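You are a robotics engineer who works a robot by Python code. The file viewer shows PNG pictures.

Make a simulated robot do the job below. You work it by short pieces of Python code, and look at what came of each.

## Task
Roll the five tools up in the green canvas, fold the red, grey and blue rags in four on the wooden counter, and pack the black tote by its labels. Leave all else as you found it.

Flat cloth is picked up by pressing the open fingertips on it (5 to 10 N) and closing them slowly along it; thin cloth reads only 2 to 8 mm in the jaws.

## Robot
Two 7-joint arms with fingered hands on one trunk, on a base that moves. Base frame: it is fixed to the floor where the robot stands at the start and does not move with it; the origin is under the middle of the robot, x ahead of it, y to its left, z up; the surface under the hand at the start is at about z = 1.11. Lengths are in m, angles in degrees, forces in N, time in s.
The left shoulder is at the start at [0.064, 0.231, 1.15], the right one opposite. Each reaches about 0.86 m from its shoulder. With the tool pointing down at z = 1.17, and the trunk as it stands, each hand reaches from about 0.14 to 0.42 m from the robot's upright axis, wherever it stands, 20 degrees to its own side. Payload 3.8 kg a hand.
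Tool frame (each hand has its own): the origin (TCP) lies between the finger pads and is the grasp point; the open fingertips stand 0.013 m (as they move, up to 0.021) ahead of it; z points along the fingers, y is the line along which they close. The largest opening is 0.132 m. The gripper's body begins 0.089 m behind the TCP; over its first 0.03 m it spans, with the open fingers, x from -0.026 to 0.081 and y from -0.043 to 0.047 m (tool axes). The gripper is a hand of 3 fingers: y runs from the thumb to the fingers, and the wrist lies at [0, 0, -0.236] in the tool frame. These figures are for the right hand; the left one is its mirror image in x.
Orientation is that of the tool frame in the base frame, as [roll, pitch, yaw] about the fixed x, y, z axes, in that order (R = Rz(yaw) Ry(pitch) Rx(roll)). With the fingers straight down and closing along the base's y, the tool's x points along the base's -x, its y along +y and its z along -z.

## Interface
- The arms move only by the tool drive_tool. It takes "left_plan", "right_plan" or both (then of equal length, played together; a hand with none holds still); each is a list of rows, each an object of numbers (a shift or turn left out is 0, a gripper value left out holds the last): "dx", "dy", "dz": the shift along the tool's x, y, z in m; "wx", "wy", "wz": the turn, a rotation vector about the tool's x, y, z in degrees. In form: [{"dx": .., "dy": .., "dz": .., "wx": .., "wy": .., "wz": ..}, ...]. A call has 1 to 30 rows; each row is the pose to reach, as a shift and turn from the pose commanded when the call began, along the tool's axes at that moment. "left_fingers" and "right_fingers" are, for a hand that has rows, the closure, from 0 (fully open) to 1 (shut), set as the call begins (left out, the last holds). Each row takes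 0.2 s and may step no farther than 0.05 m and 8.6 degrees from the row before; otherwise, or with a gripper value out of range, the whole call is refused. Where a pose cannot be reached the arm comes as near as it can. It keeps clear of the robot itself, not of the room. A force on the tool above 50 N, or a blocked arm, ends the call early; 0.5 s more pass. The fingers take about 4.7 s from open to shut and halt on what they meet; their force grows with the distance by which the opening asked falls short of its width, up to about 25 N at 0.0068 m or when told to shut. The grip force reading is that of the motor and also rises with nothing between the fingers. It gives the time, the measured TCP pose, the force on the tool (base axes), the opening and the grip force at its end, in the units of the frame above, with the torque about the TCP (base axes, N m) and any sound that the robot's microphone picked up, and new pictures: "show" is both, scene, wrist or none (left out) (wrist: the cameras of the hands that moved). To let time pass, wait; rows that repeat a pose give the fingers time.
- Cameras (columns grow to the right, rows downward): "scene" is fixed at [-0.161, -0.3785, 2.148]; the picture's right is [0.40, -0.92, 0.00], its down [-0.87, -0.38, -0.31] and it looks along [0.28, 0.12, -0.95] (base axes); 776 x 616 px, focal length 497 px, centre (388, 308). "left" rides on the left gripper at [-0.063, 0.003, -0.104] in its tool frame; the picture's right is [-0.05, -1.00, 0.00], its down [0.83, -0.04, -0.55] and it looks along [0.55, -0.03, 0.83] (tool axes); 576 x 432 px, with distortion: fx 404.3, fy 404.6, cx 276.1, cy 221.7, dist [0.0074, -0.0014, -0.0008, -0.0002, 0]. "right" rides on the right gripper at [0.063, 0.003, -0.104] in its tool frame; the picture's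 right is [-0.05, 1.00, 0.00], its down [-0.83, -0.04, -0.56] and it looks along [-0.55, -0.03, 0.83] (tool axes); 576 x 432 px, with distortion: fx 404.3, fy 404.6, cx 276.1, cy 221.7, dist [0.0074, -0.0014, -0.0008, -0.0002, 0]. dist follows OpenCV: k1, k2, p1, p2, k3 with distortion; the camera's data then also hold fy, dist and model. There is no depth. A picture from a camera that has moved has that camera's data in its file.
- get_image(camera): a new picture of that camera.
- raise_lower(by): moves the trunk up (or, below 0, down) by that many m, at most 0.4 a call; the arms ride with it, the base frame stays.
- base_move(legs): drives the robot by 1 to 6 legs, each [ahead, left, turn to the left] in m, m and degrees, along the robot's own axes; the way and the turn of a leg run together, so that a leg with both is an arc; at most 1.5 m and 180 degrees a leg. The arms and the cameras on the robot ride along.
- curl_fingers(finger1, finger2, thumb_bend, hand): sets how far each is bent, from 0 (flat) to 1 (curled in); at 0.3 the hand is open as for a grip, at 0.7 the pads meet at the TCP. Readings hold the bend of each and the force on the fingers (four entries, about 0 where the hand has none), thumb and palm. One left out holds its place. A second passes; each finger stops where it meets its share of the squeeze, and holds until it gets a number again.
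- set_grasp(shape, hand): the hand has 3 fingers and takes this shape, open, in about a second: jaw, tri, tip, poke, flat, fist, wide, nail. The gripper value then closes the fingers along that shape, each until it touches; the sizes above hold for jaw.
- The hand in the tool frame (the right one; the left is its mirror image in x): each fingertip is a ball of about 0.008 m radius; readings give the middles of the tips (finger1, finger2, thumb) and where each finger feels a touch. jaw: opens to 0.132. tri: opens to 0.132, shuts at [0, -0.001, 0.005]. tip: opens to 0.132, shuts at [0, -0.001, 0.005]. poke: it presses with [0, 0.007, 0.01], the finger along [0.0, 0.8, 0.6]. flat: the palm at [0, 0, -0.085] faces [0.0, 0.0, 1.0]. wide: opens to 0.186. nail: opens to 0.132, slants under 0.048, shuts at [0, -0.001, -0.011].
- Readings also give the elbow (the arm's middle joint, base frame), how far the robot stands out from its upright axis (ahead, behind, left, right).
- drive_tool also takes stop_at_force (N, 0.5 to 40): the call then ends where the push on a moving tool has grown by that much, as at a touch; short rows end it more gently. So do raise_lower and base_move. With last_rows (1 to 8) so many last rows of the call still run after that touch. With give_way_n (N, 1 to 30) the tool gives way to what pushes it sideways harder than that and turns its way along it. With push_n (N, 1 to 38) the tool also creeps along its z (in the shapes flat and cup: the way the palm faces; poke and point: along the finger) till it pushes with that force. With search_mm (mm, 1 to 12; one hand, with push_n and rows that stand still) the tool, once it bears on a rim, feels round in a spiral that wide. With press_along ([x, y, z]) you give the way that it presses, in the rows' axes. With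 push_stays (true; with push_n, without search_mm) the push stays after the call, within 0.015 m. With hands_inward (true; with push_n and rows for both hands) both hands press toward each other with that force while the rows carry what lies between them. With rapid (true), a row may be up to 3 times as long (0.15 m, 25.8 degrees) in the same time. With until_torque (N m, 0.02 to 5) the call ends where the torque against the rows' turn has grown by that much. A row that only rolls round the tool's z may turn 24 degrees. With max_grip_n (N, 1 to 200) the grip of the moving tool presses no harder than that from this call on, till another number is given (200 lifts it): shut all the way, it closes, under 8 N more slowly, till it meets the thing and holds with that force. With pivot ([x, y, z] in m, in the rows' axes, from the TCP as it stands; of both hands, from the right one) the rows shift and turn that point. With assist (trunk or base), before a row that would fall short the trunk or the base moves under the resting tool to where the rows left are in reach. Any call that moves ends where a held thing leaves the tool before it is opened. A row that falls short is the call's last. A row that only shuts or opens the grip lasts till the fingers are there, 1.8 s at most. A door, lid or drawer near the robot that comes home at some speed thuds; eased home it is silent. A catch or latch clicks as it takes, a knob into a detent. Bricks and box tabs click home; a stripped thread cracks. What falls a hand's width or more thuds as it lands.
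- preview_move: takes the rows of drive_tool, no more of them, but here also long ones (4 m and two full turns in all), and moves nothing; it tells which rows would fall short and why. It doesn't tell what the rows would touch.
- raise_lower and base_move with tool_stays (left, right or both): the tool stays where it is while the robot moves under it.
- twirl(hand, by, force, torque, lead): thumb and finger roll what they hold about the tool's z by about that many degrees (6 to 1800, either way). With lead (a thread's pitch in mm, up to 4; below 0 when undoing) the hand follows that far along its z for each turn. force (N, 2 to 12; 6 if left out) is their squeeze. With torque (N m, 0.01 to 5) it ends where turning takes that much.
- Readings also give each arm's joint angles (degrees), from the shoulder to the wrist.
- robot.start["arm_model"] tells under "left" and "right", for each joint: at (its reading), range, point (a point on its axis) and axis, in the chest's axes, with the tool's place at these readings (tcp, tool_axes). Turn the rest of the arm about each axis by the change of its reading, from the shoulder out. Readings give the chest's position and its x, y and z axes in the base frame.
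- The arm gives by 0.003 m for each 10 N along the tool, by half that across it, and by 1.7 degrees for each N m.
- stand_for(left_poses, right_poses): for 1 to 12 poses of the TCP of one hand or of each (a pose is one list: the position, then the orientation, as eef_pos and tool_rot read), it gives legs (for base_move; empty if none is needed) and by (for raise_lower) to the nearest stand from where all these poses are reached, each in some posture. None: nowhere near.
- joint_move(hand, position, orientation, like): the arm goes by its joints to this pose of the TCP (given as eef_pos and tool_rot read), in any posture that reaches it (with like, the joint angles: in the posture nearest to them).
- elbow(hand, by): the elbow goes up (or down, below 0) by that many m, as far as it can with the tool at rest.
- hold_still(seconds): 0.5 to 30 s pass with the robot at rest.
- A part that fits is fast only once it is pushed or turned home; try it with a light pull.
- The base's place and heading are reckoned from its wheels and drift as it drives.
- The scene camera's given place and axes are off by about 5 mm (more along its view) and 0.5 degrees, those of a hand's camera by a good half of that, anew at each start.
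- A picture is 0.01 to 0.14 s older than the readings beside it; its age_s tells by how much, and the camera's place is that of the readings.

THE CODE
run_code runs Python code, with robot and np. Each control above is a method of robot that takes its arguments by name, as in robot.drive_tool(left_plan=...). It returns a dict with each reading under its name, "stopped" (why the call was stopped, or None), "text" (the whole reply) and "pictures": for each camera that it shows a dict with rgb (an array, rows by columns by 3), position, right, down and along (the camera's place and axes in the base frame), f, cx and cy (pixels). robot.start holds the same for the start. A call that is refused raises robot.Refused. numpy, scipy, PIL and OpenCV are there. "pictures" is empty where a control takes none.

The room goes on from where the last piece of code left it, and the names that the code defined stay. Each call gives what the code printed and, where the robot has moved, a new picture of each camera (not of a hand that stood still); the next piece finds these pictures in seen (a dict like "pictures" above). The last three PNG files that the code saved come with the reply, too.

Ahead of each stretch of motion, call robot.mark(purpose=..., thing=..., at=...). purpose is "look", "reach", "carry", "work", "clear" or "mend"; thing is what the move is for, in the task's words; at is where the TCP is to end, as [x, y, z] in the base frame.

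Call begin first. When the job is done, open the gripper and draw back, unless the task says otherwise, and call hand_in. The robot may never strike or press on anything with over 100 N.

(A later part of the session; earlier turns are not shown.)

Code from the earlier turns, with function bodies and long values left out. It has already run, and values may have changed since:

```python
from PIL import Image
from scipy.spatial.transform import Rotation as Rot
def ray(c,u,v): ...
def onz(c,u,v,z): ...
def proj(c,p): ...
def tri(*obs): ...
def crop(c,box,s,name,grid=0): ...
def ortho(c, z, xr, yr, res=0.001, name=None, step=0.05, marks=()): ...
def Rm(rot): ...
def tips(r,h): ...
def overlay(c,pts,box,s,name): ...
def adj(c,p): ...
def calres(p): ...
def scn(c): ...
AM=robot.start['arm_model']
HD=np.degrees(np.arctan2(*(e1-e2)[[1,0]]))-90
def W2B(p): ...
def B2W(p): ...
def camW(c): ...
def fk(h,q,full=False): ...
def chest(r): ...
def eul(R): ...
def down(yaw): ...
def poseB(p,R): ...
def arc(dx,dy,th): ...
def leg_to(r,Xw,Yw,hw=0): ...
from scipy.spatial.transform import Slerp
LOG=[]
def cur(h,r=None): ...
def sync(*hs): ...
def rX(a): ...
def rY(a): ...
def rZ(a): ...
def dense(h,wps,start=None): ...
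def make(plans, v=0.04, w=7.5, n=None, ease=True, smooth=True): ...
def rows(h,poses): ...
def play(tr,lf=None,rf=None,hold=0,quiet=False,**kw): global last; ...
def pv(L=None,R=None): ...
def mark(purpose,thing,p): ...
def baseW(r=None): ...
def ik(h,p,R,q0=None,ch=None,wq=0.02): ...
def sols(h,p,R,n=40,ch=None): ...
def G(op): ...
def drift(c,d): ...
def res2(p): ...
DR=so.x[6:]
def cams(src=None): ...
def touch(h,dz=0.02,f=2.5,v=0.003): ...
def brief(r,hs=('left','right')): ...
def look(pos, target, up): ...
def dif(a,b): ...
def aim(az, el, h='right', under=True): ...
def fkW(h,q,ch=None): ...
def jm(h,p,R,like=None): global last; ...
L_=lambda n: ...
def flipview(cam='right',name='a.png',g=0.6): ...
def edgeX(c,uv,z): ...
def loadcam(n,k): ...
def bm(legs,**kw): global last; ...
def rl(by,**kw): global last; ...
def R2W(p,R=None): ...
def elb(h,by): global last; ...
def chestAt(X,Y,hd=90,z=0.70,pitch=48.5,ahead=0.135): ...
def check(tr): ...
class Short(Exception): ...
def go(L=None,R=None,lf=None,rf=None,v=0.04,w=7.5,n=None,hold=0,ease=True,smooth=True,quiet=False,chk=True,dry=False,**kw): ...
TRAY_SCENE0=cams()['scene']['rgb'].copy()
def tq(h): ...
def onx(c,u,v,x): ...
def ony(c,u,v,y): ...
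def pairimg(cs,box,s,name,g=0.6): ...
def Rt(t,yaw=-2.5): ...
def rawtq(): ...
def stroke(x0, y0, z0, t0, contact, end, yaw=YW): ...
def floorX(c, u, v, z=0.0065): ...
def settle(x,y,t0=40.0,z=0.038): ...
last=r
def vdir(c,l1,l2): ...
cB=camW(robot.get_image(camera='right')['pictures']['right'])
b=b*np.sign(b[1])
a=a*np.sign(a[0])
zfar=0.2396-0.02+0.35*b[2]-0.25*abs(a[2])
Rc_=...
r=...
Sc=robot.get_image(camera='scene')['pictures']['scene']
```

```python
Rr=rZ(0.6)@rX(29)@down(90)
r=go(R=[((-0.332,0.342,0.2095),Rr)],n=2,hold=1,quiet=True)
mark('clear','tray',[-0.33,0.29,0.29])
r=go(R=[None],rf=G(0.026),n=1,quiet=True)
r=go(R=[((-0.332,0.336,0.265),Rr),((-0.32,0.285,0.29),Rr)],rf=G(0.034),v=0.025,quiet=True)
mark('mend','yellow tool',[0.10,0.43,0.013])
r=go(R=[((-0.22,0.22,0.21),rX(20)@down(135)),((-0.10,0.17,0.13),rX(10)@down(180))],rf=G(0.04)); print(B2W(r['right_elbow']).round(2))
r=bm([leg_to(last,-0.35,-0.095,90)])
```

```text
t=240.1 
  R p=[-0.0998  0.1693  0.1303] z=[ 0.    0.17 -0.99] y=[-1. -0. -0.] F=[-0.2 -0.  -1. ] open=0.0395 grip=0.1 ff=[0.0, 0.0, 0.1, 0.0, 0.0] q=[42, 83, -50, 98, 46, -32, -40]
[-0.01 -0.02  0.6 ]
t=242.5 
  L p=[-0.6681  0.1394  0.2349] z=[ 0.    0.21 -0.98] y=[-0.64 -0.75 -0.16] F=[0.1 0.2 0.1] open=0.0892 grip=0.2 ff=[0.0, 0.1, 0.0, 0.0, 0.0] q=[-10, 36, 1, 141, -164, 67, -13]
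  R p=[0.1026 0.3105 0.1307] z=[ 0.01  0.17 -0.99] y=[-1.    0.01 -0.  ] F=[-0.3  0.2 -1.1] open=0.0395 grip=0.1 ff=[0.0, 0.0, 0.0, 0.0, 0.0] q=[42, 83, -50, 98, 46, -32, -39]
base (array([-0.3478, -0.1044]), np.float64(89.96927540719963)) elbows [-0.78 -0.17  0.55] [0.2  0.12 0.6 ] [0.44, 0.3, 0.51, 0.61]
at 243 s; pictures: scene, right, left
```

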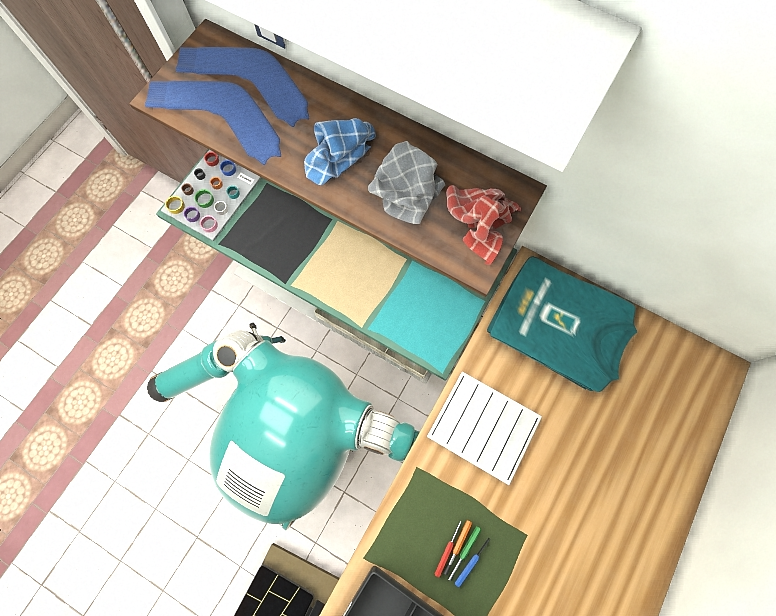

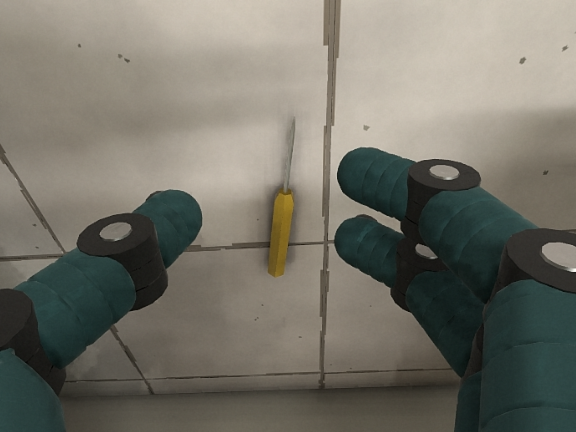

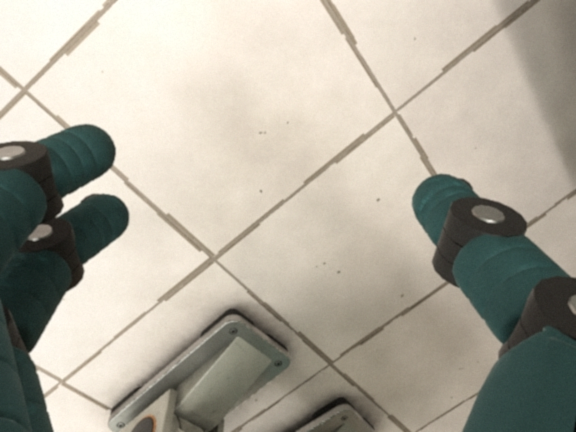

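```python
import time
C=cams(); print(C.keys())
c=C['right']
for uv in [(294,120),(284,196),(276,273)]: print(onz(c,*uv,0.0065).round(4))
print(cur('right')); print(c['position'])
Image.fromarray(c['rgb']).save('a.png')
ortho(c,0.0065,(-0.05,0.25),(0.28,0.58),0.0005,'b.png')
Image.fromarray(C['scene']['rgb']).save('c.png')
print(last['text'])
```

```text
dict_keys(['scene', 'right', 'left'])
[0.0938 0.3541 0.0065]
[0.1025 0.4125 0.0065]
[0.1132 0.4962 0.0065]
(array([0.1026, 0.3105, 0.1307]), array([[-0.0091, -0.9999,  0.0051],
       [-0.9851,  0.0099,  0.1719],
       [-0.1719, -0.0034, -0.9851]]))
[0.0979 0.231  0.2225]
time_s: 242.5
left_eef_pos: [0.0672, 0.217, 0.2349]
left_tool_rot: [-170.7, 7.7, -136.3]
left_wrist_force: [0.2, -0.1, 0.1]
left_wrist_torque: [0.02, 0.03, -0.01]
left_opening: 0.0892
left_finger_force: 0.2
left_shape: jaw
left_bend: [0.43, 0.43, 0.43]
left_finger forces: [0.0, 0.1, 0.0, 0.0, 0.0, 0.0]
left_fingertips: [[-0.0117, 0.0527, 0.0047], [0.0121, 0.0517, 0.0045], [0.0002, -0.0541, 0.0041]]
left_joint angles: [-10.4, 35.8, 0.7, 141.4, -164.1, 67.4, -13.3]
left_elbow: [-0.2301, 0.365, 0.5538]
right_eef_pos: [0.1462, -0.5685, 0.1307]
right_tool_rot: [-179.8, 9.9, 172.7]
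right_wrist_force: [0.2, 0.3, -1.1]
right_wrist_torque: [-0.06, 0.02, -0.01]
right_opening: 0.0395
right_finger_force: 0.1
right_shape: jaw
right_bend: [0.58, 0.58, 0.58]
right_finger forces: [0.0, 0.0, 0.0, 0.0, 0.0, 0.1]
right_fingertips: [[0.0114, 0.0276, 0.005], [-0.0124, 0.0271, 0.0044], [-0.0001, -0.0286, 0.0035]]
right_joint angles: [42.5, 82.6, -50.1, 97.7, 45.9, -32.2, -39.4]
right_elbow: [-0.055, -0.6378, 0.6039]
trunk travel left (down, up): [-0.02, 0.461]
robot x, y, heading: [-0.2127, -0.0723, -6.8]
stands out: [0.44, 0.3, 0.51, 0.61]
chest position: [-0.0847, -0.0877, 0.7223]
chest axes: [[0.6686, -0.0824, -0.7391], [0.1223, 0.9925, -0.0001], [0.7335, -0.0903, 0.6736]]
at 243 s; pictures: a.png, b.png, c.png
```

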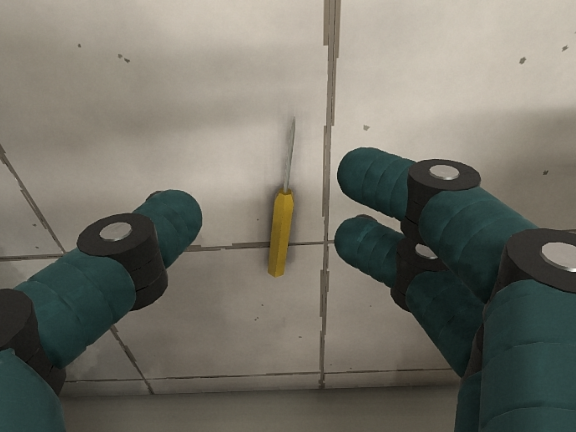

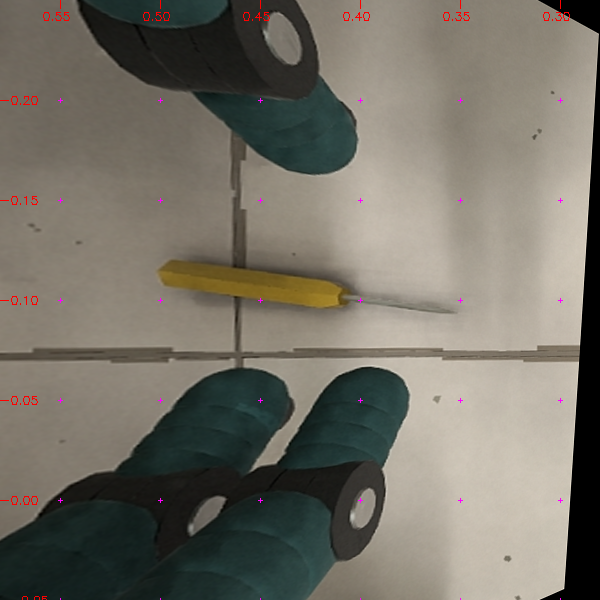

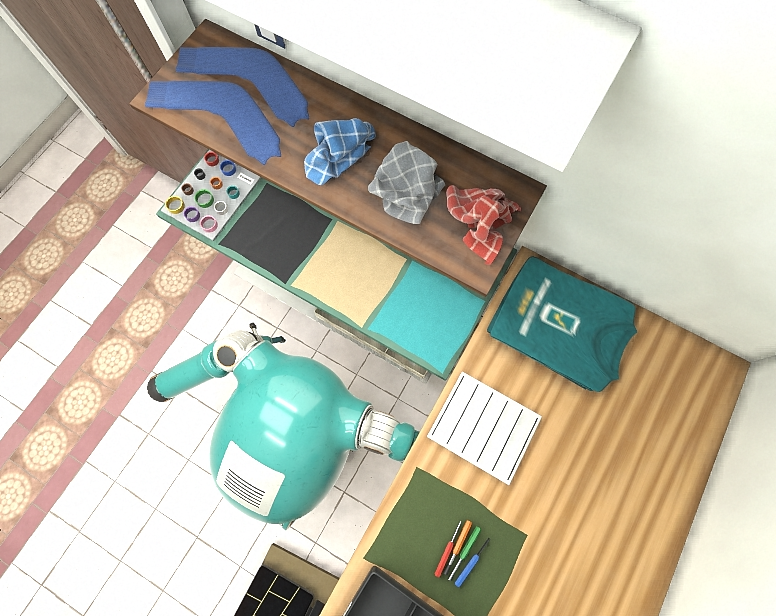

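```python
for lean in (5,10,15,20):
    Rg=rX(lean)@down(172)
    print(lean, end=' ')
    go(R=[(np.array([0.105,0.42,0.07]),Rg),(np.array([0.1057,0.437,0.015]),Rg)],dry=True)
```

```text
5 dry True 6
10 dry True 6
15 dry True 6
20 dry True 6
at 243 s; pictures: scene
```

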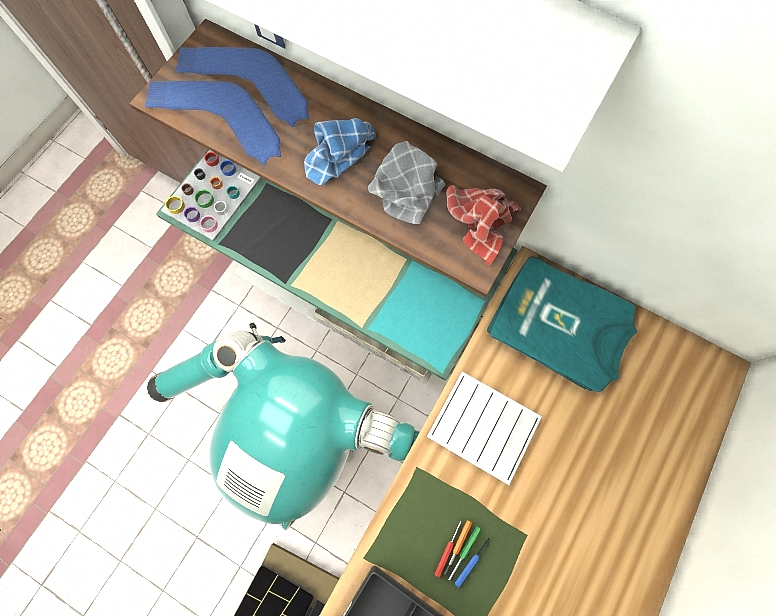

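```python
Rg=rX(8)@down(172)
q,e,pts=ik('right',np.array([0.1057,0.437,0.015]),Rg); print(q.round(),e,pts.round(2))
mark('mend','yellow screwdriver on the floor',[0.1057,0.437,0.014])
r=go(R=[(np.array([0.105,0.40,0.10]),Rg),(np.array([0.1057,0.432,0.045]),Rg)],v=0.035,show='wrist')
print(B2W(r['right_elbow']))
c=camW(r['pictures']['right'])
ortho(c,0.0065,(0.0,0.2),(0.33,0.53),0.00033,'b.png',step=0.02)
```

```text
[ 66.  47. -43.  36.  72. -37. -88.] 0.0682429858213097 [[-0.17  0.04  0.71]
 [-0.11  0.06  0.7 ]
 [-0.05  0.1   0.63]
 [ 0.06  0.2   0.47]
 [ 0.09  0.26  0.39]
 [ 0.11  0.4   0.25]
 [ 0.11  0.41  0.19]]
t=244.2 
  R p=[0.1058 0.4321 0.0448] z=[-0.    0.14 -0.99] y=[-0.99  0.14  0.02] F=[-0.3 -0.  -0.9] open=0.0395 grip=0.0 ff=[0.1, 0.0, 0.0, 0.0, 0.1] q=[65, 58, -53, 52, 73, -36, -74]
[0.1026 0.1965 0.4979]
at 244 s; pictures: scene, right, b.png
```

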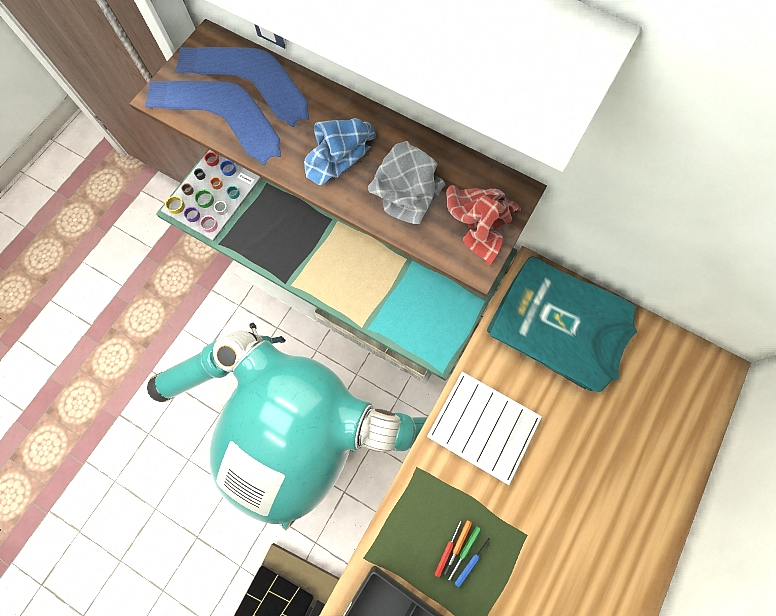

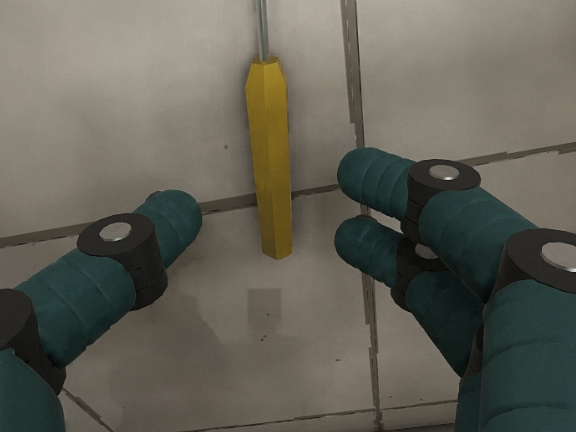

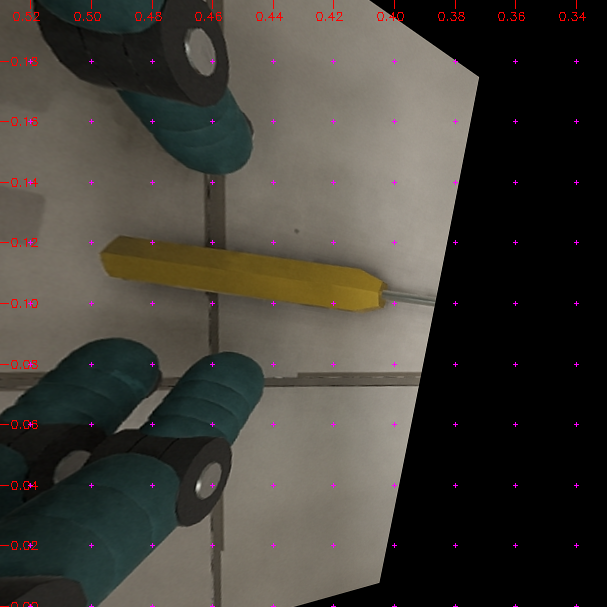

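```python
r=go(R=[(np.array([0.1075,0.436,0.020]),Rg)],v=0.015,quiet=True)
r=touch('right',0.012,2.0); brief(r,['right'])
p,R=cur('right')
r=go(R=[(p+[0,0,0.0012],Rg)],n=1,quiet=True)
r=go(R=[None],rf=1.0,n=1,hold=3,max_grip_n=10,show='wrist')
```

```text
t=246.5 STOPPED: stopped in row 4 (right hand): the force on the tool changed by as much as was asked; the commanded pose now l 
  R p=[0.108  0.4363 0.0123] z=[ 0.    0.14 -0.99] y=[-0.99  0.14  0.02] F=[ 0.1  0.2 -0.4] open=0.0398 grip=0.0 ff=[0.4, 0.1, 0.0, 0.1, 0.0] q=[68, 48, -51, 34, 80, -35, -89]
t=246.5 STOPPED: stopped in row 4 (right hand): the force on the tool changed by as much as was asked; the commanded pose now l 
  R p=[0.108  0.4363 0.0123] z=[ 0.    0.14 -0.99] y=[-0.99  0.14  0.02] F=[ 0.1  0.2 -0.4] open=0.0398 grip=0.0 ff=[0.4, 0.1, 0.0, 0.1, 0.0] q=[68, 48, -51, 34, 80, -35, -89]
t=249.3 
  R p=[0.1081 0.4363 0.0136] z=[ 0.    0.14 -0.99] y=[-0.99  0.14  0.02] F=[ 0.1 -0.1 -0.6] open=0.0085 grip=9.5 ff=[4.7, 3.6, 0.0, 0.1, 8.3] q=[68, 49, -51, 34, 79, -35, -88]
at 249 s; pictures: scene, right
```

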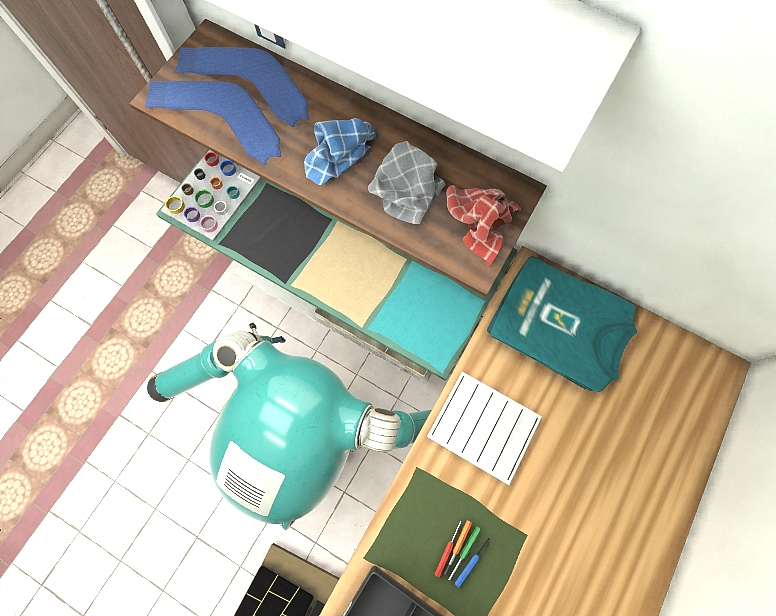

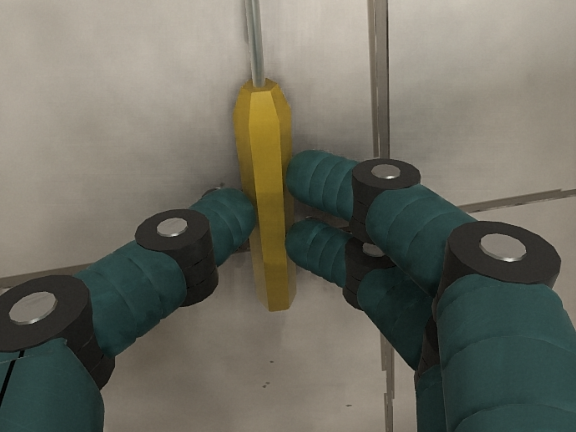

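```python
mark('mend','yellow screwdriver, back to the canvas',[0.02,0.17,0.25])
p,R=cur('right')
r=go(R=[(p+[0,-0.003,0.025],Rg),(np.array([0.095,0.36,0.09]),Rg),(np.array([0.05,0.24,0.16]),down(180)),(np.array([-0.03,0.17,0.20]),down(180))],v=0.04,show='wrist')
print(B2W(r['right_elbow']).round(2),r['stands out'])
# list of earlier stands at the counter
for i,x in enumerate(LOG):
    if 'chest position' in x and x['time_s']<75 and i%4==0: print(i,x['time_s'],x['robot x, y, heading'],x['chest position'],np.round(x['left_elbow'],2),np.round(x['right_elbow'],2),np.round(x['left_joint angles']),np.round(x['right_joint angles']))
```

```text
t=252.0 
  R p=[-0.03    0.1701  0.2004] z=[ 0.  0. -1.] y=[-1.  0. -0.] F=[-0.1  0.4 -1.2] open=0.0085 grip=10.2 ff=[4.5, 3.5, 0.0, 0.1, 7.6] q=[33, 83, -49, 133, 29, -60, -15]
[0.2  0.09 0.61] [0.32, 0.3, 0.51, 0.62]
0 10.2 [-0.1843, -0.1749, -96.8] [-0.1874, -0.1999, 1.1256] [ 0.16 -0.53  1.3 ] [-0.65 -0.17  1.36] [ 139.   62. -125.   91.  -57.   67.   57.] [ 43. 138.  11. 103. -35. 108. 121.]
4 18.4 [-0.1843, -0.1749, -96.8] [-0.1874, -0.2001, 1.1252] [ 0.1  -0.58  1.22] [-0.65 -0.17  1.36] [ 122.   48. -120.   88.  -67.   54.   31.] [ 43. 138.  11. 103. -35. 108. 121.]
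8 24.2 [-0.1843, -0.1749, -96.8] [-0.1874, -0.2002, 1.1251] [ 0.08 -0.58  1.24] [-0.65 -0.17  1.36] [ 128.   45. -118.   89.  -64.   58.   41.] [ 43. 138.  11. 103. -35. 108. 121.]
12 31.1 [-0.1843, -0.1749, -96.8] [-0.1873, -0.2001, 1.1254] [ 0.22 -0.52  1.24] [-0.65 -0.17  1.36] [ 125.   73. -125.  116.  -83.   52.   66.] [ 43. 138.  11. 103. -35. 108. 121.]
16 38.0 [-0.1843, -0.1749, -96.8] [-0.1873, -0.2009, 1.1237] [-0.04 -0.58  1.21] [-0.65 -0.17  1.35] [ 125.   23. -109.   83.  -68.   60.   77.] [ 44. 138.  12. 103. -34. 108. 121.]
20 44.5 [-0.1843, -0.1749, -96.8] [-0.1872, -0.1997, 1.1267] [ 0.14 -0.57  1.23] [-0.65 -0.16  1.36] [ 122.   56. -114.  132.  -96.   55.   26.] [ 43. 138.  11. 104. -35. 107. 121.]
24 51.0 [-0.1843, -0.1749, -96.8] [-0.1872, -0.1996, 1.1271] [-0.06 -0.57  1.2 ] [-0.65 -0.17  1.36] [ 124.   20. -106.   84.  -71.   60.   82.] [ 43. 138.  11. 104. -35. 107. 121.]
28 59.0 [-0.1843, -0.1749, -96.8] [-0.1871, -0.199, 1.1273] [ 0.31 -0.43  1.22] [-0.65 -0.17  1.36] [ 117.   96. -121.  123.  -90.   57.   41.] [ 43. 138.  11. 104. -35. 107. 121.]
32 65.4 [-0.1843, -0.1749, -96.8] [-0.1869, -0.1992, 1.1274] [ 0.02 -0.59  1.22] [-0.65 -0.17  1.36] [ 124.   35. -104.   93.  -73.   64.   79.] [ 43. 138.  11. 104. -35. 107. 121.]
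at 252 s; pictures: scene, right
```

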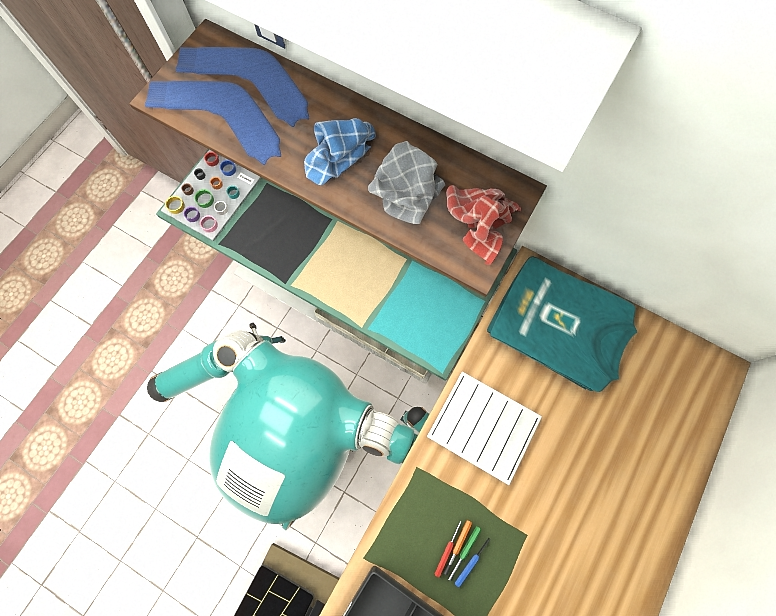

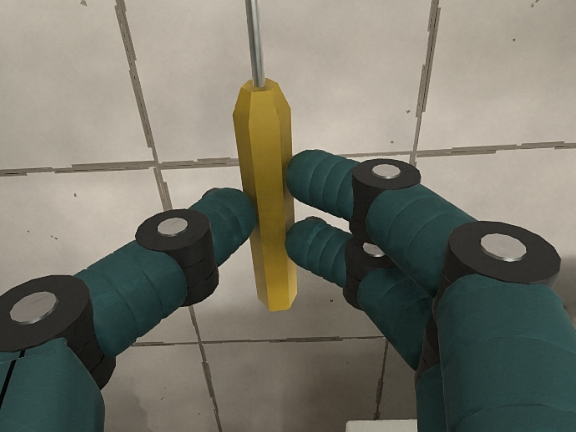

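```python
mark('mend','yellow screwdriver, back to the canvas',[-0.25,-0.24,0.6])
r=bm([leg_to(last,-0.66,-0.28,55)])
print(cur('left')[0],cur('right')[0])
```

```text
t=254.9 
  L p=[-0.7749  0.1121  0.2349] z=[ 0.12  0.17 -0.98] y=[-0.96 -0.22 -0.16] F=[0.1 0.1 0. ] open=0.0892 grip=0.1 ff=[0.1, 0.1, 0.0, 0.1, 0.1] q=[-10, 36, 1, 141, -164, 67, -13]
  R p=[-0.2434 -0.2419  0.1998] z=[ 0.  0. -1.] y=[-0.8  0.6 -0. ] F=[-0.2  0.2 -1.2] open=0.0085 grip=9.7 ff=[4.5, 3.4, 0.1, 0.0, 7.7] q=[33, 83, -49, 133, 29, -60, -15]
base (array([-0.6637, -0.273 ]), np.float64(53.46927540719963)) elbows [-1.05 -0.07  0.55] [-0.1  -0.44  0.61] [0.32, 0.3, 0.51, 0.62]
[-0.7749  0.1121  0.2349] [-0.2434 -0.2419  0.1998]
at 255 s; pictures: scene, right, left
```

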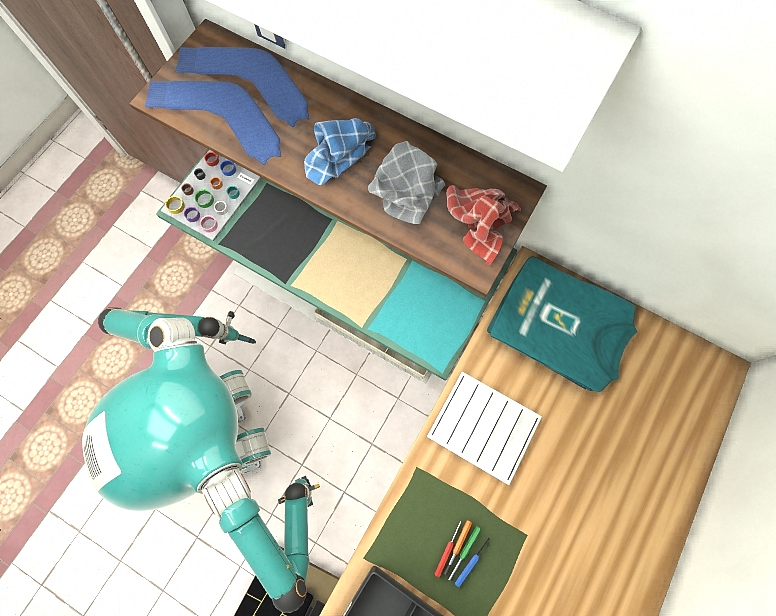

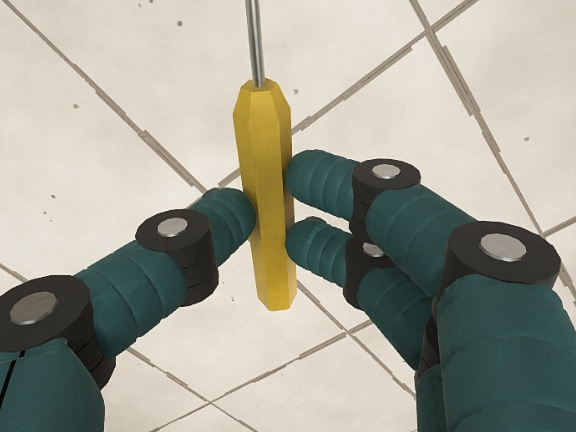

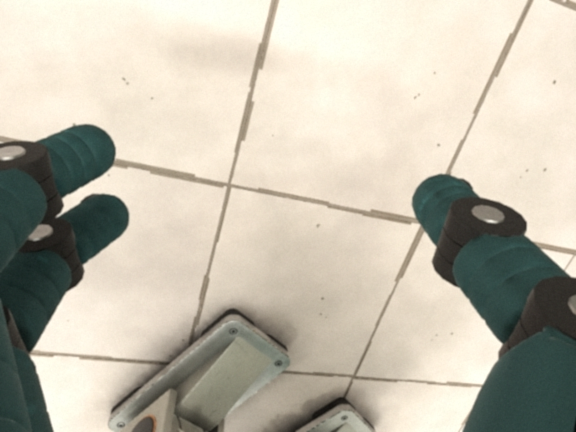

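```python
r=rl(0.4)
```

```text
t=260.4 
  L p=[-0.7756  0.1112  0.6334] z=[ 0.12  0.17 -0.98] y=[-0.96 -0.22 -0.16] F=[0.2 0.  0. ] open=0.0892 grip=0.0 ff=[0.0, 0.0, 0.1, 0.0, 0.0] q=[-11, 42, -9, 132, -156, 78, -10]
  R p=[-0.2446 -0.2425  0.5985] z=[ 0.  0. -1.] y=[-0.8  0.6 -0. ] F=[-0.2 -0.  -1.4] open=0.0085 grip=9.7 ff=[4.5, 3.3, 0.0, 0.1, 7.6] q=[28, 71, -54, 120, 44, -64, -30]
chest [-0.647 -0.253  1.123] pitch 20.9 elbows [-1.07 -0.06  0.9 ] [-0.16 -0.49  0.98] [0.32, 0.28, 0.53, 0.6] [-0.42, 0.061]
at 260 s; pictures: scene, right, left
```

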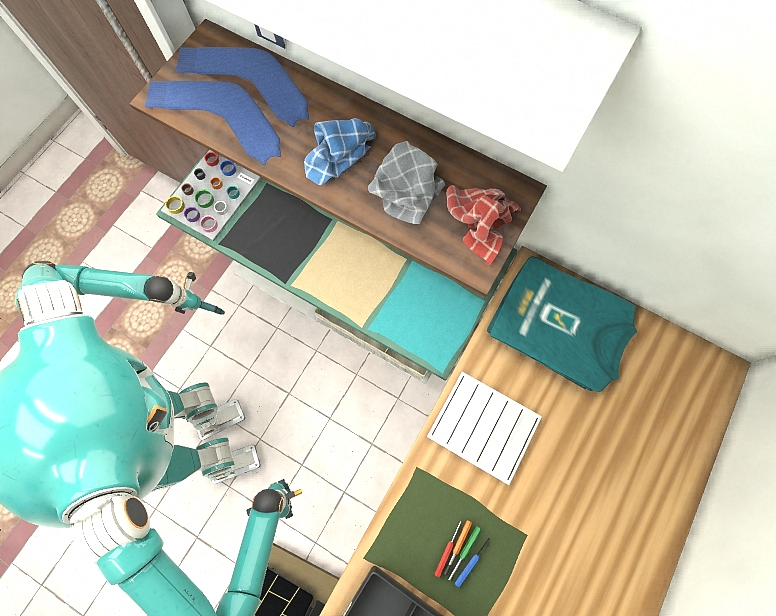

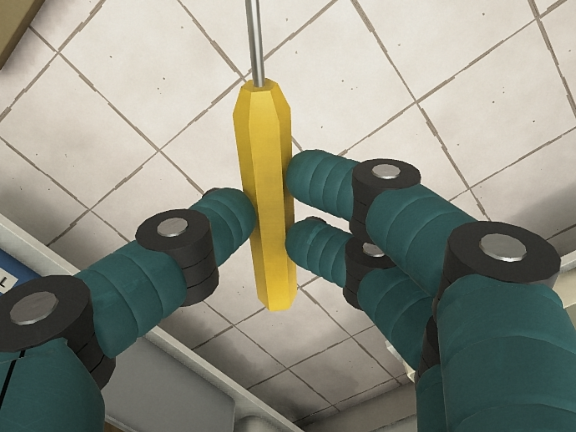

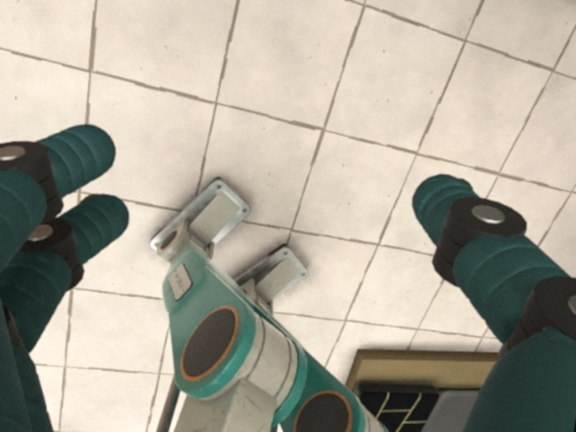

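```python
print(AM['right']['range'])
print(baseW())
for h,s in(('left',1),('right',-1)):
    p,R=R2W(np.array([0.38,0.14*s,0.93]),down(180))
    print(h,p.round(3))
    for m,q,el in sols(h,p,R,60): print('  ',round(m),q.round(),el.round(2))
    q,e,pts=ik(h,p,R); print('  from here',q.round(),round(e,1),pts[3].round(2))
```

```text
[[-66.0, 170.0], [-23.0, 147.0], [-147.0, 147.0], [2.0, 144.0], [-164.0, 164.0], [-115.0, 115.0], [-172.0, 172.0]]
(array([-0.6641, -0.2732]), np.float64(53.46927540719963))
left [-0.55   0.115  0.93 ]
   16 [ 95.  64. -59. 128.  95. -96. -94.] [-0.82  0.25  1.13]
   15 [ 135.   68. -109.  129.  -74.   65.   80.] [-0.81  0.21  1.28]
   15 [ 134.   68. -107.  129.  106.  -66. -100.] [-0.81  0.21  1.28]
   15 [109.  69. -77. 129. -81.  84.  84.] [-0.82  0.24  1.19]
   9 [ 84.  58. -46. 128. -89. 106.  86.] [-0.81  0.24  1.08]
   2 [ 163.   50. -145.  127.  -52.   38.   63.] [-0.75  0.12  1.39]
  from here [ 79.  53. -39. 128. -91. 113.  86.] 0.0 [-0.8   0.24  1.05]
right [-0.325 -0.051  0.93 ]
   16 [ 97.  64. -62. 128.  96. -94. -94.] [-0.12 -0.27  1.14]
   16 [ 139.   66. -113.  128.  -73.   63.   79.] [-0.16 -0.27  1.3 ]
   16 [108.  67. -75. 128. -82.  85.  85.] [-0.12 -0.27  1.19]
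   2 [ 80.  53. -40. 127. -91. 113.  87.] [-0.13 -0.25  1.05]
  from here [  84.   56.  -45.  127.   91. -108.  -93.] 0.0 [-0.13 -0.26  1.08]
at 260 s; pictures: none, as the robot has not moved
```

```python
pl,Rl=R2W(np.array([0.37,0.17,0.95]),down(180))
pr,Rr=R2W(np.array([0.38,-0.07,0.95]),down(180))
pl0,Rl0=cur('left'); pr0,Rr0=cur('right')
ml=R2W(np.array([0.33,0.27,0.80])); mr=R2W(np.array([0.32,-0.24,0.80]))
def mid(R0,R1,t=0.5): return Slerp([0,1],Rot.from_matrix([R0,R1]))(t).as_matrix()
print(ml,mr,pl,pr)
ok=go(L=[(ml,mid(Rl0,Rl)),(pl,Rl)],R=[(mr,mid(Rr0,Rr)),(pr,Rr)],dry=True)
if ok:
    mark('mend','yellow screwdriver, back to the canvas',[0.172,-0.107,0.82])
    r=go(L=[(ml,mid(Rl0,Rl)),(pl,Rl)],R=[(mr,mid(Rr0,Rr)),(pr,Rr)],lf=G(0.04))
    print(B2W(r['left_elbow']).round(2),B2W(r['right_elbow']).round(2),r['stands out'])
```

```text
[-0.6846  0.1527  0.8   ] [-0.2808 -0.1589  0.8   ] [-0.5805  0.1253  0.95  ] [-0.3817 -0.0095  0.95  ]
dry True 14
t=263.6 
  L p=[-0.5801  0.1251  0.9513] z=[ 0.  0. -1.] y=[-0.6 -0.8 -0. ] F=[-0.   0.3  0.1] open=0.0405 grip=0.1 ff=[0.0, 0.1, 0.0, 0.1, 0.1] q=[84, 64, -42, 131, -84, 107, 84]
  R p=[-0.3807 -0.0088  0.9511] z=[ 0.  0. -1.] y=[-0.59 -0.81 -0.  ] F=[-0.2  0.1 -1.2] open=0.0090 grip=10.0 ff=[4.9, 3.3, 0.0, 0.1, 7.8] q=[100, 50, -59, 121, 96, -100, -86]
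[-0.84  0.25  1.1 ] [-0.15 -0.19  1.13] [0.44, 0.28, 0.52, 0.43]
at 264 s; pictures: scene, right, left
```

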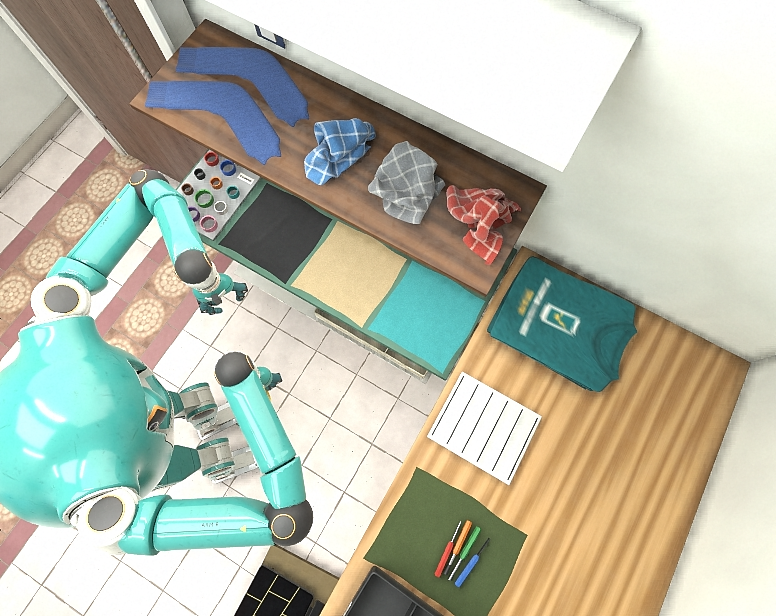

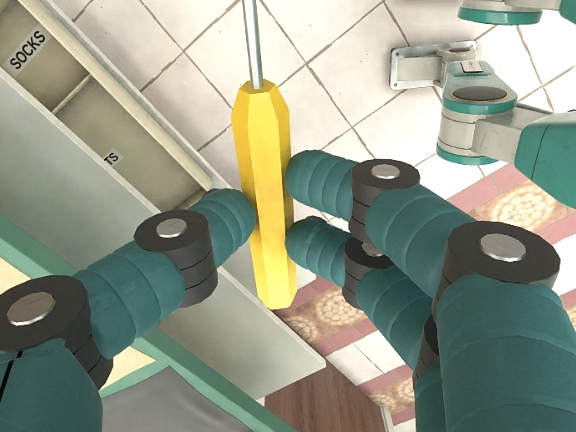

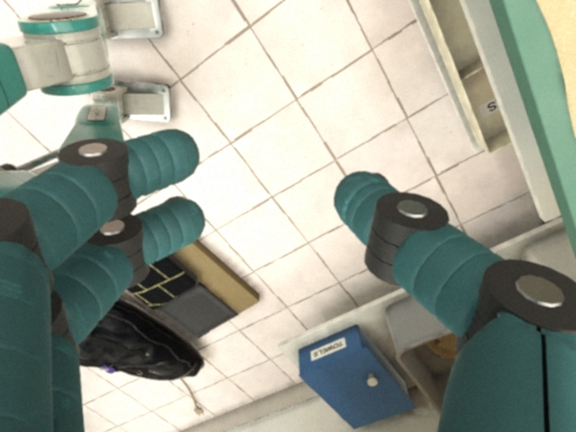

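```python
elb('left',0.13)
b,hh=baseW()
l1=leg_to(last,-0.47,-0.17,0)
r=bm([l1,[0.22,0.055,0]])
```

```text
t=265.2 
  L p=[-0.58    0.1255  0.951 ] z=[-0. -0. -1.] y=[-0.6 -0.8  0. ] F=[0.2 0.1 0.1] open=0.0405 grip=0.0 ff=[0.0, 0.0, 0.0, 0.0, 0.0] q=[115, 76, -82, 131, -76, 81, 79]
elbow [-0.857  0.231  1.225] [0.44, 0.28, 0.53, 0.43]
t=269.7 
  L p=[0.1267 0.0397 0.9506] z=[-0.  0. -1.] y=[-1.    0.03  0.  ] F=[0.3 0.  0.1] open=0.0405 grip=0.1 ff=[0.0, 0.0, 0.0, 0.0, 0.0] q=[115, 76, -82, 131, -76, 81, 79]
  R p=[ 0.1321 -0.2007  0.9508] z=[ 0. -0. -1.] y=[-1.    0.02 -0.  ] F=[ 0.5  0.6 -0.9] open=0.0092 grip=10.3 ff=[5.0, 3.5, 0.0, 0.0, 8.1] q=[100, 50, -59, 121, 95, -100, -87]
base (array([-0.2509, -0.1247]), np.float64(-1.3307245928003653)) elbows [0.05 0.33 1.23] [ 0.11 -0.49  1.13] [0.44, 0.28, 0.53, 0.43]
at 270 s; pictures: scene, right, left
```

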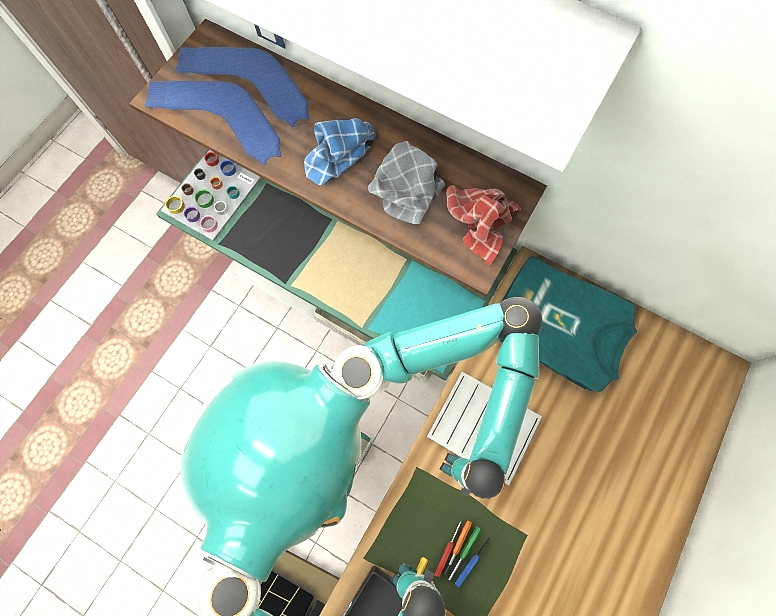

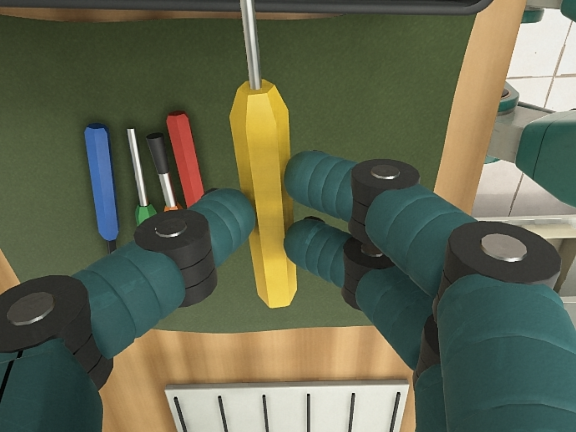

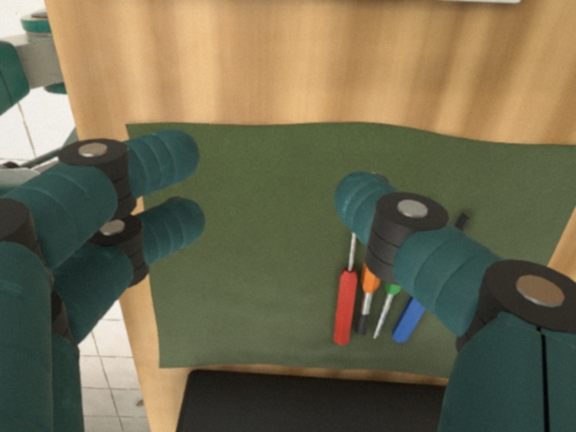

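```python
C=cams()
a=[ortho(C[k],0.801,(-0.03,0.40),(-0.30,0.13),0.00085,'o_%s.png'%k) for k in('left','right','scene')]
for k,uv in(('left',(127,123.5)),('left',(159,367)),('right',(165,384)),('right',(409,379))): print(k,onz(C[k],*uv,0.801 if k=='left' else 0.807).round(4))
for uv in[(415.7,466.5),(362.5,558),(527,534.5)]: print(onz(C['scene'],*uv,0.801).round(4))
print(HD,DR)
```

```text
left [0.0307 0.0073 0.801 ]
left [ 0.0169 -0.2432  0.801 ]
right [0.2658 0.0891 0.807 ]
right [0.0222 0.0981 0.807 ]
[0.0292 0.0078 0.801 ]
[ 0.019  -0.2439  0.801 ]
[0.3469 0.0042 0.801 ]
-96.76927540719963 [ 0.     -0.01   -0.2847]
at 270 s; pictures: o_left.png, o_right.png, o_scene.png
```

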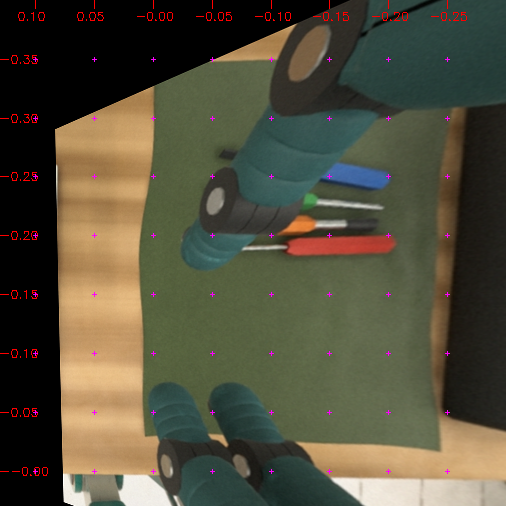

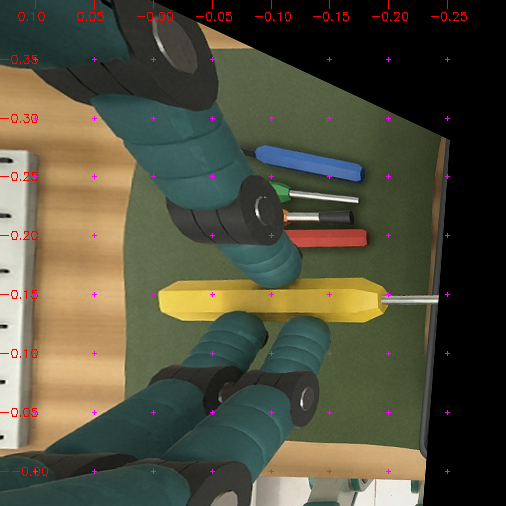

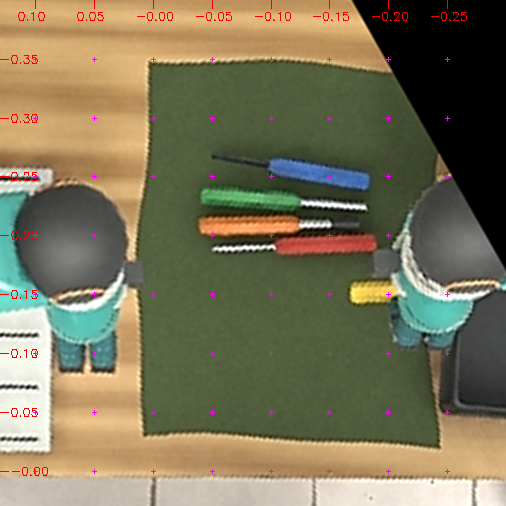

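```python
mark('carry','yellow screwdriver onto the green canvas',[0.245,-0.107,0.826])
r=go(R=[(np.array([0.215,-0.135,0.90]),down(176)),(np.array([0.245,-0.107,0.848]),down(174))],L=[(np.array([0.2,0.07,0.95]),down(180)),(np.array([0.26,0.07,0.93]),down(180))],show='wrist')
C=cams(r['pictures'])
ortho(C['right'],0.808,(0.15,0.35),(-0.22,-0.02),0.0004,'a.png',step=0.02)
_=ortho(C['left'],0.808,(0.15,0.40),(-0.24,0.03),0.0005,'b.png',step=0.02)
```

```text
t=271.7 
  L p=[0.2599 0.0699 0.9305] z=[ 0.  0. -1.] y=[-1.  0. -0.] F=[ 0.2 -0.1  0.2] open=0.0405 grip=0.1 ff=[0.1, 0.0, 0.1, 0.1, 0.0] q=[111, 69, -85, 103, -79, 82, 58]
  R p=[ 0.2445 -0.1067  0.8481] z=[ 0. -0. -1.] y=[-0.99  0.1  -0.  ] F=[ 0.   0.  -1.5] open=0.0092 grip=9.9 ff=[4.8, 3.5, 0.0, 0.0, 7.9] q=[98, 28, -69, 84, 80, -92, -100]
at 272 s; pictures: scene, right, left, a.png, b.png
```

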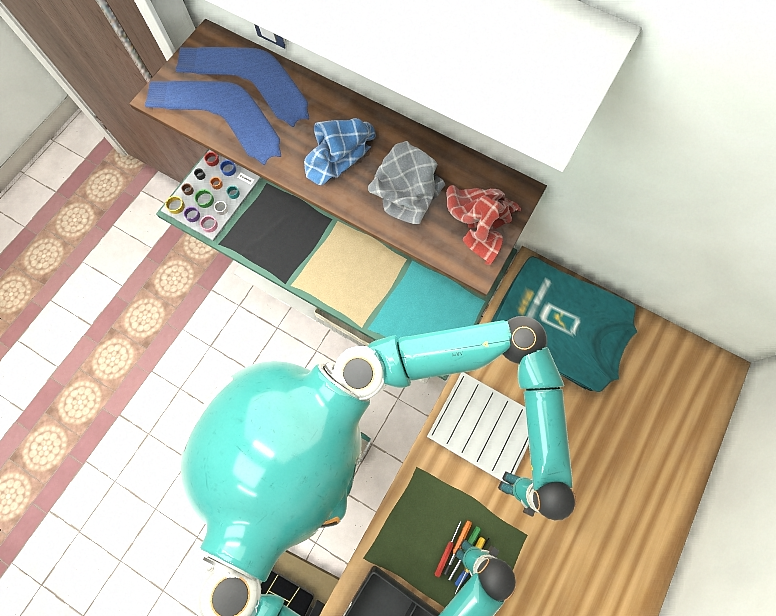

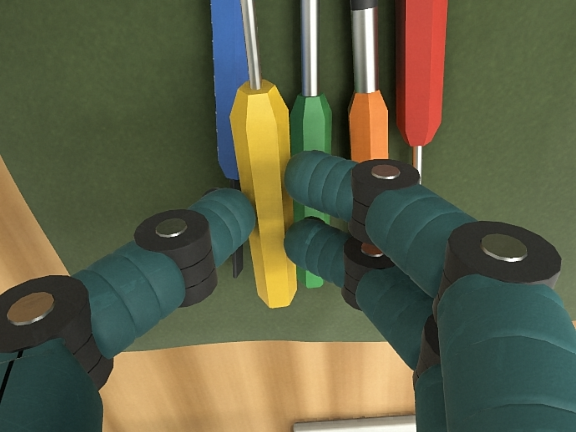

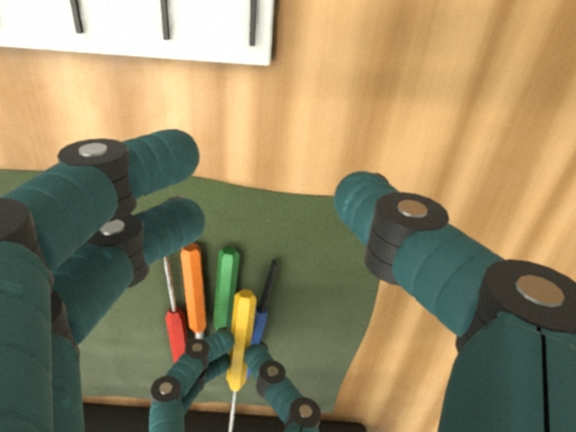

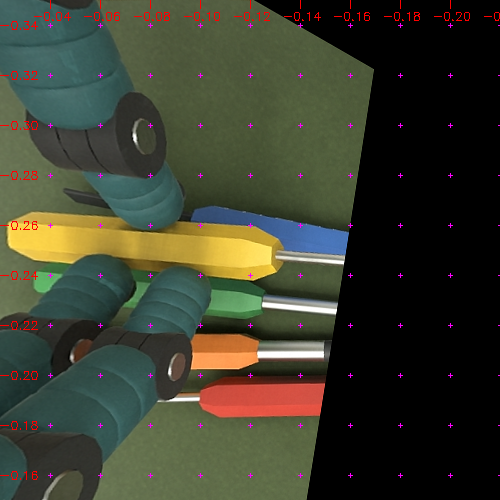

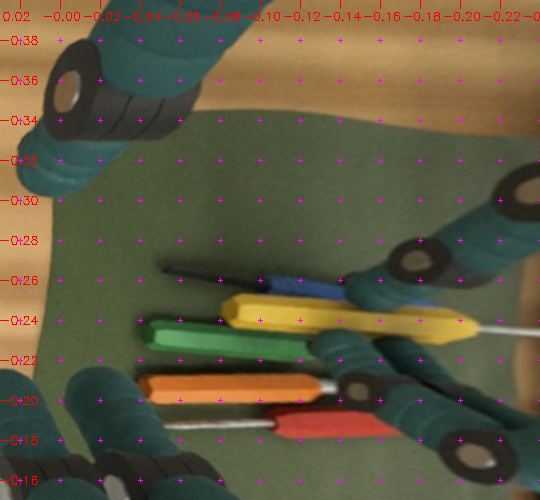

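```python
r=go(R=[(np.array([0.2445,-0.105,0.832]),down(174))],v=0.012,quiet=True)
r=play(make({'right':[np.array([0.2445,-0.105,0.822])]},v=0.003,ease=False),stop_at_force=0.8)
p,R=cur('right')
mark('clear','yellow screwdriver',[0.26,-0.17,0.89])
r=go(R=[p+[0,0,0.001]],rf=G(0.022),n=1,hold=2,quiet=True)
r=go(R=[(p+[0,0,0.03],R),(np.array([0.28,-0.19,0.89]),down(180))],v=0.03,show='both')
```

```text
t=273.5 STOPPED: stopped in row 3 (right hand): the force on the tool changed by as much as was asked; the commanded pose now l 
  R p=[ 0.2431 -0.1044  0.8293] z=[ 0. -0. -1.] y=[-0.99  0.1  -0.  ] F=[ 0.1  0.3 -1.3] open=0.0092 grip=9.8 ff=[4.7, 3.5, 0.0, 0.1, 7.8] q=[97, 27, -70, 84, 79, -90, -100]
t=276.3 
  R p=[ 0.2797 -0.1904  0.8895] z=[-0.  0. -1.] y=[-1.  0.  0.] F=[-0.2  0.3 -0.8] open=0.0210 grip=0.1 ff=[0.1, 0.0, 0.0, 0.1, 0.0] q=[98, 40, -64, 86, 84, -95, -115]
at 276 s; pictures: scene, right
```

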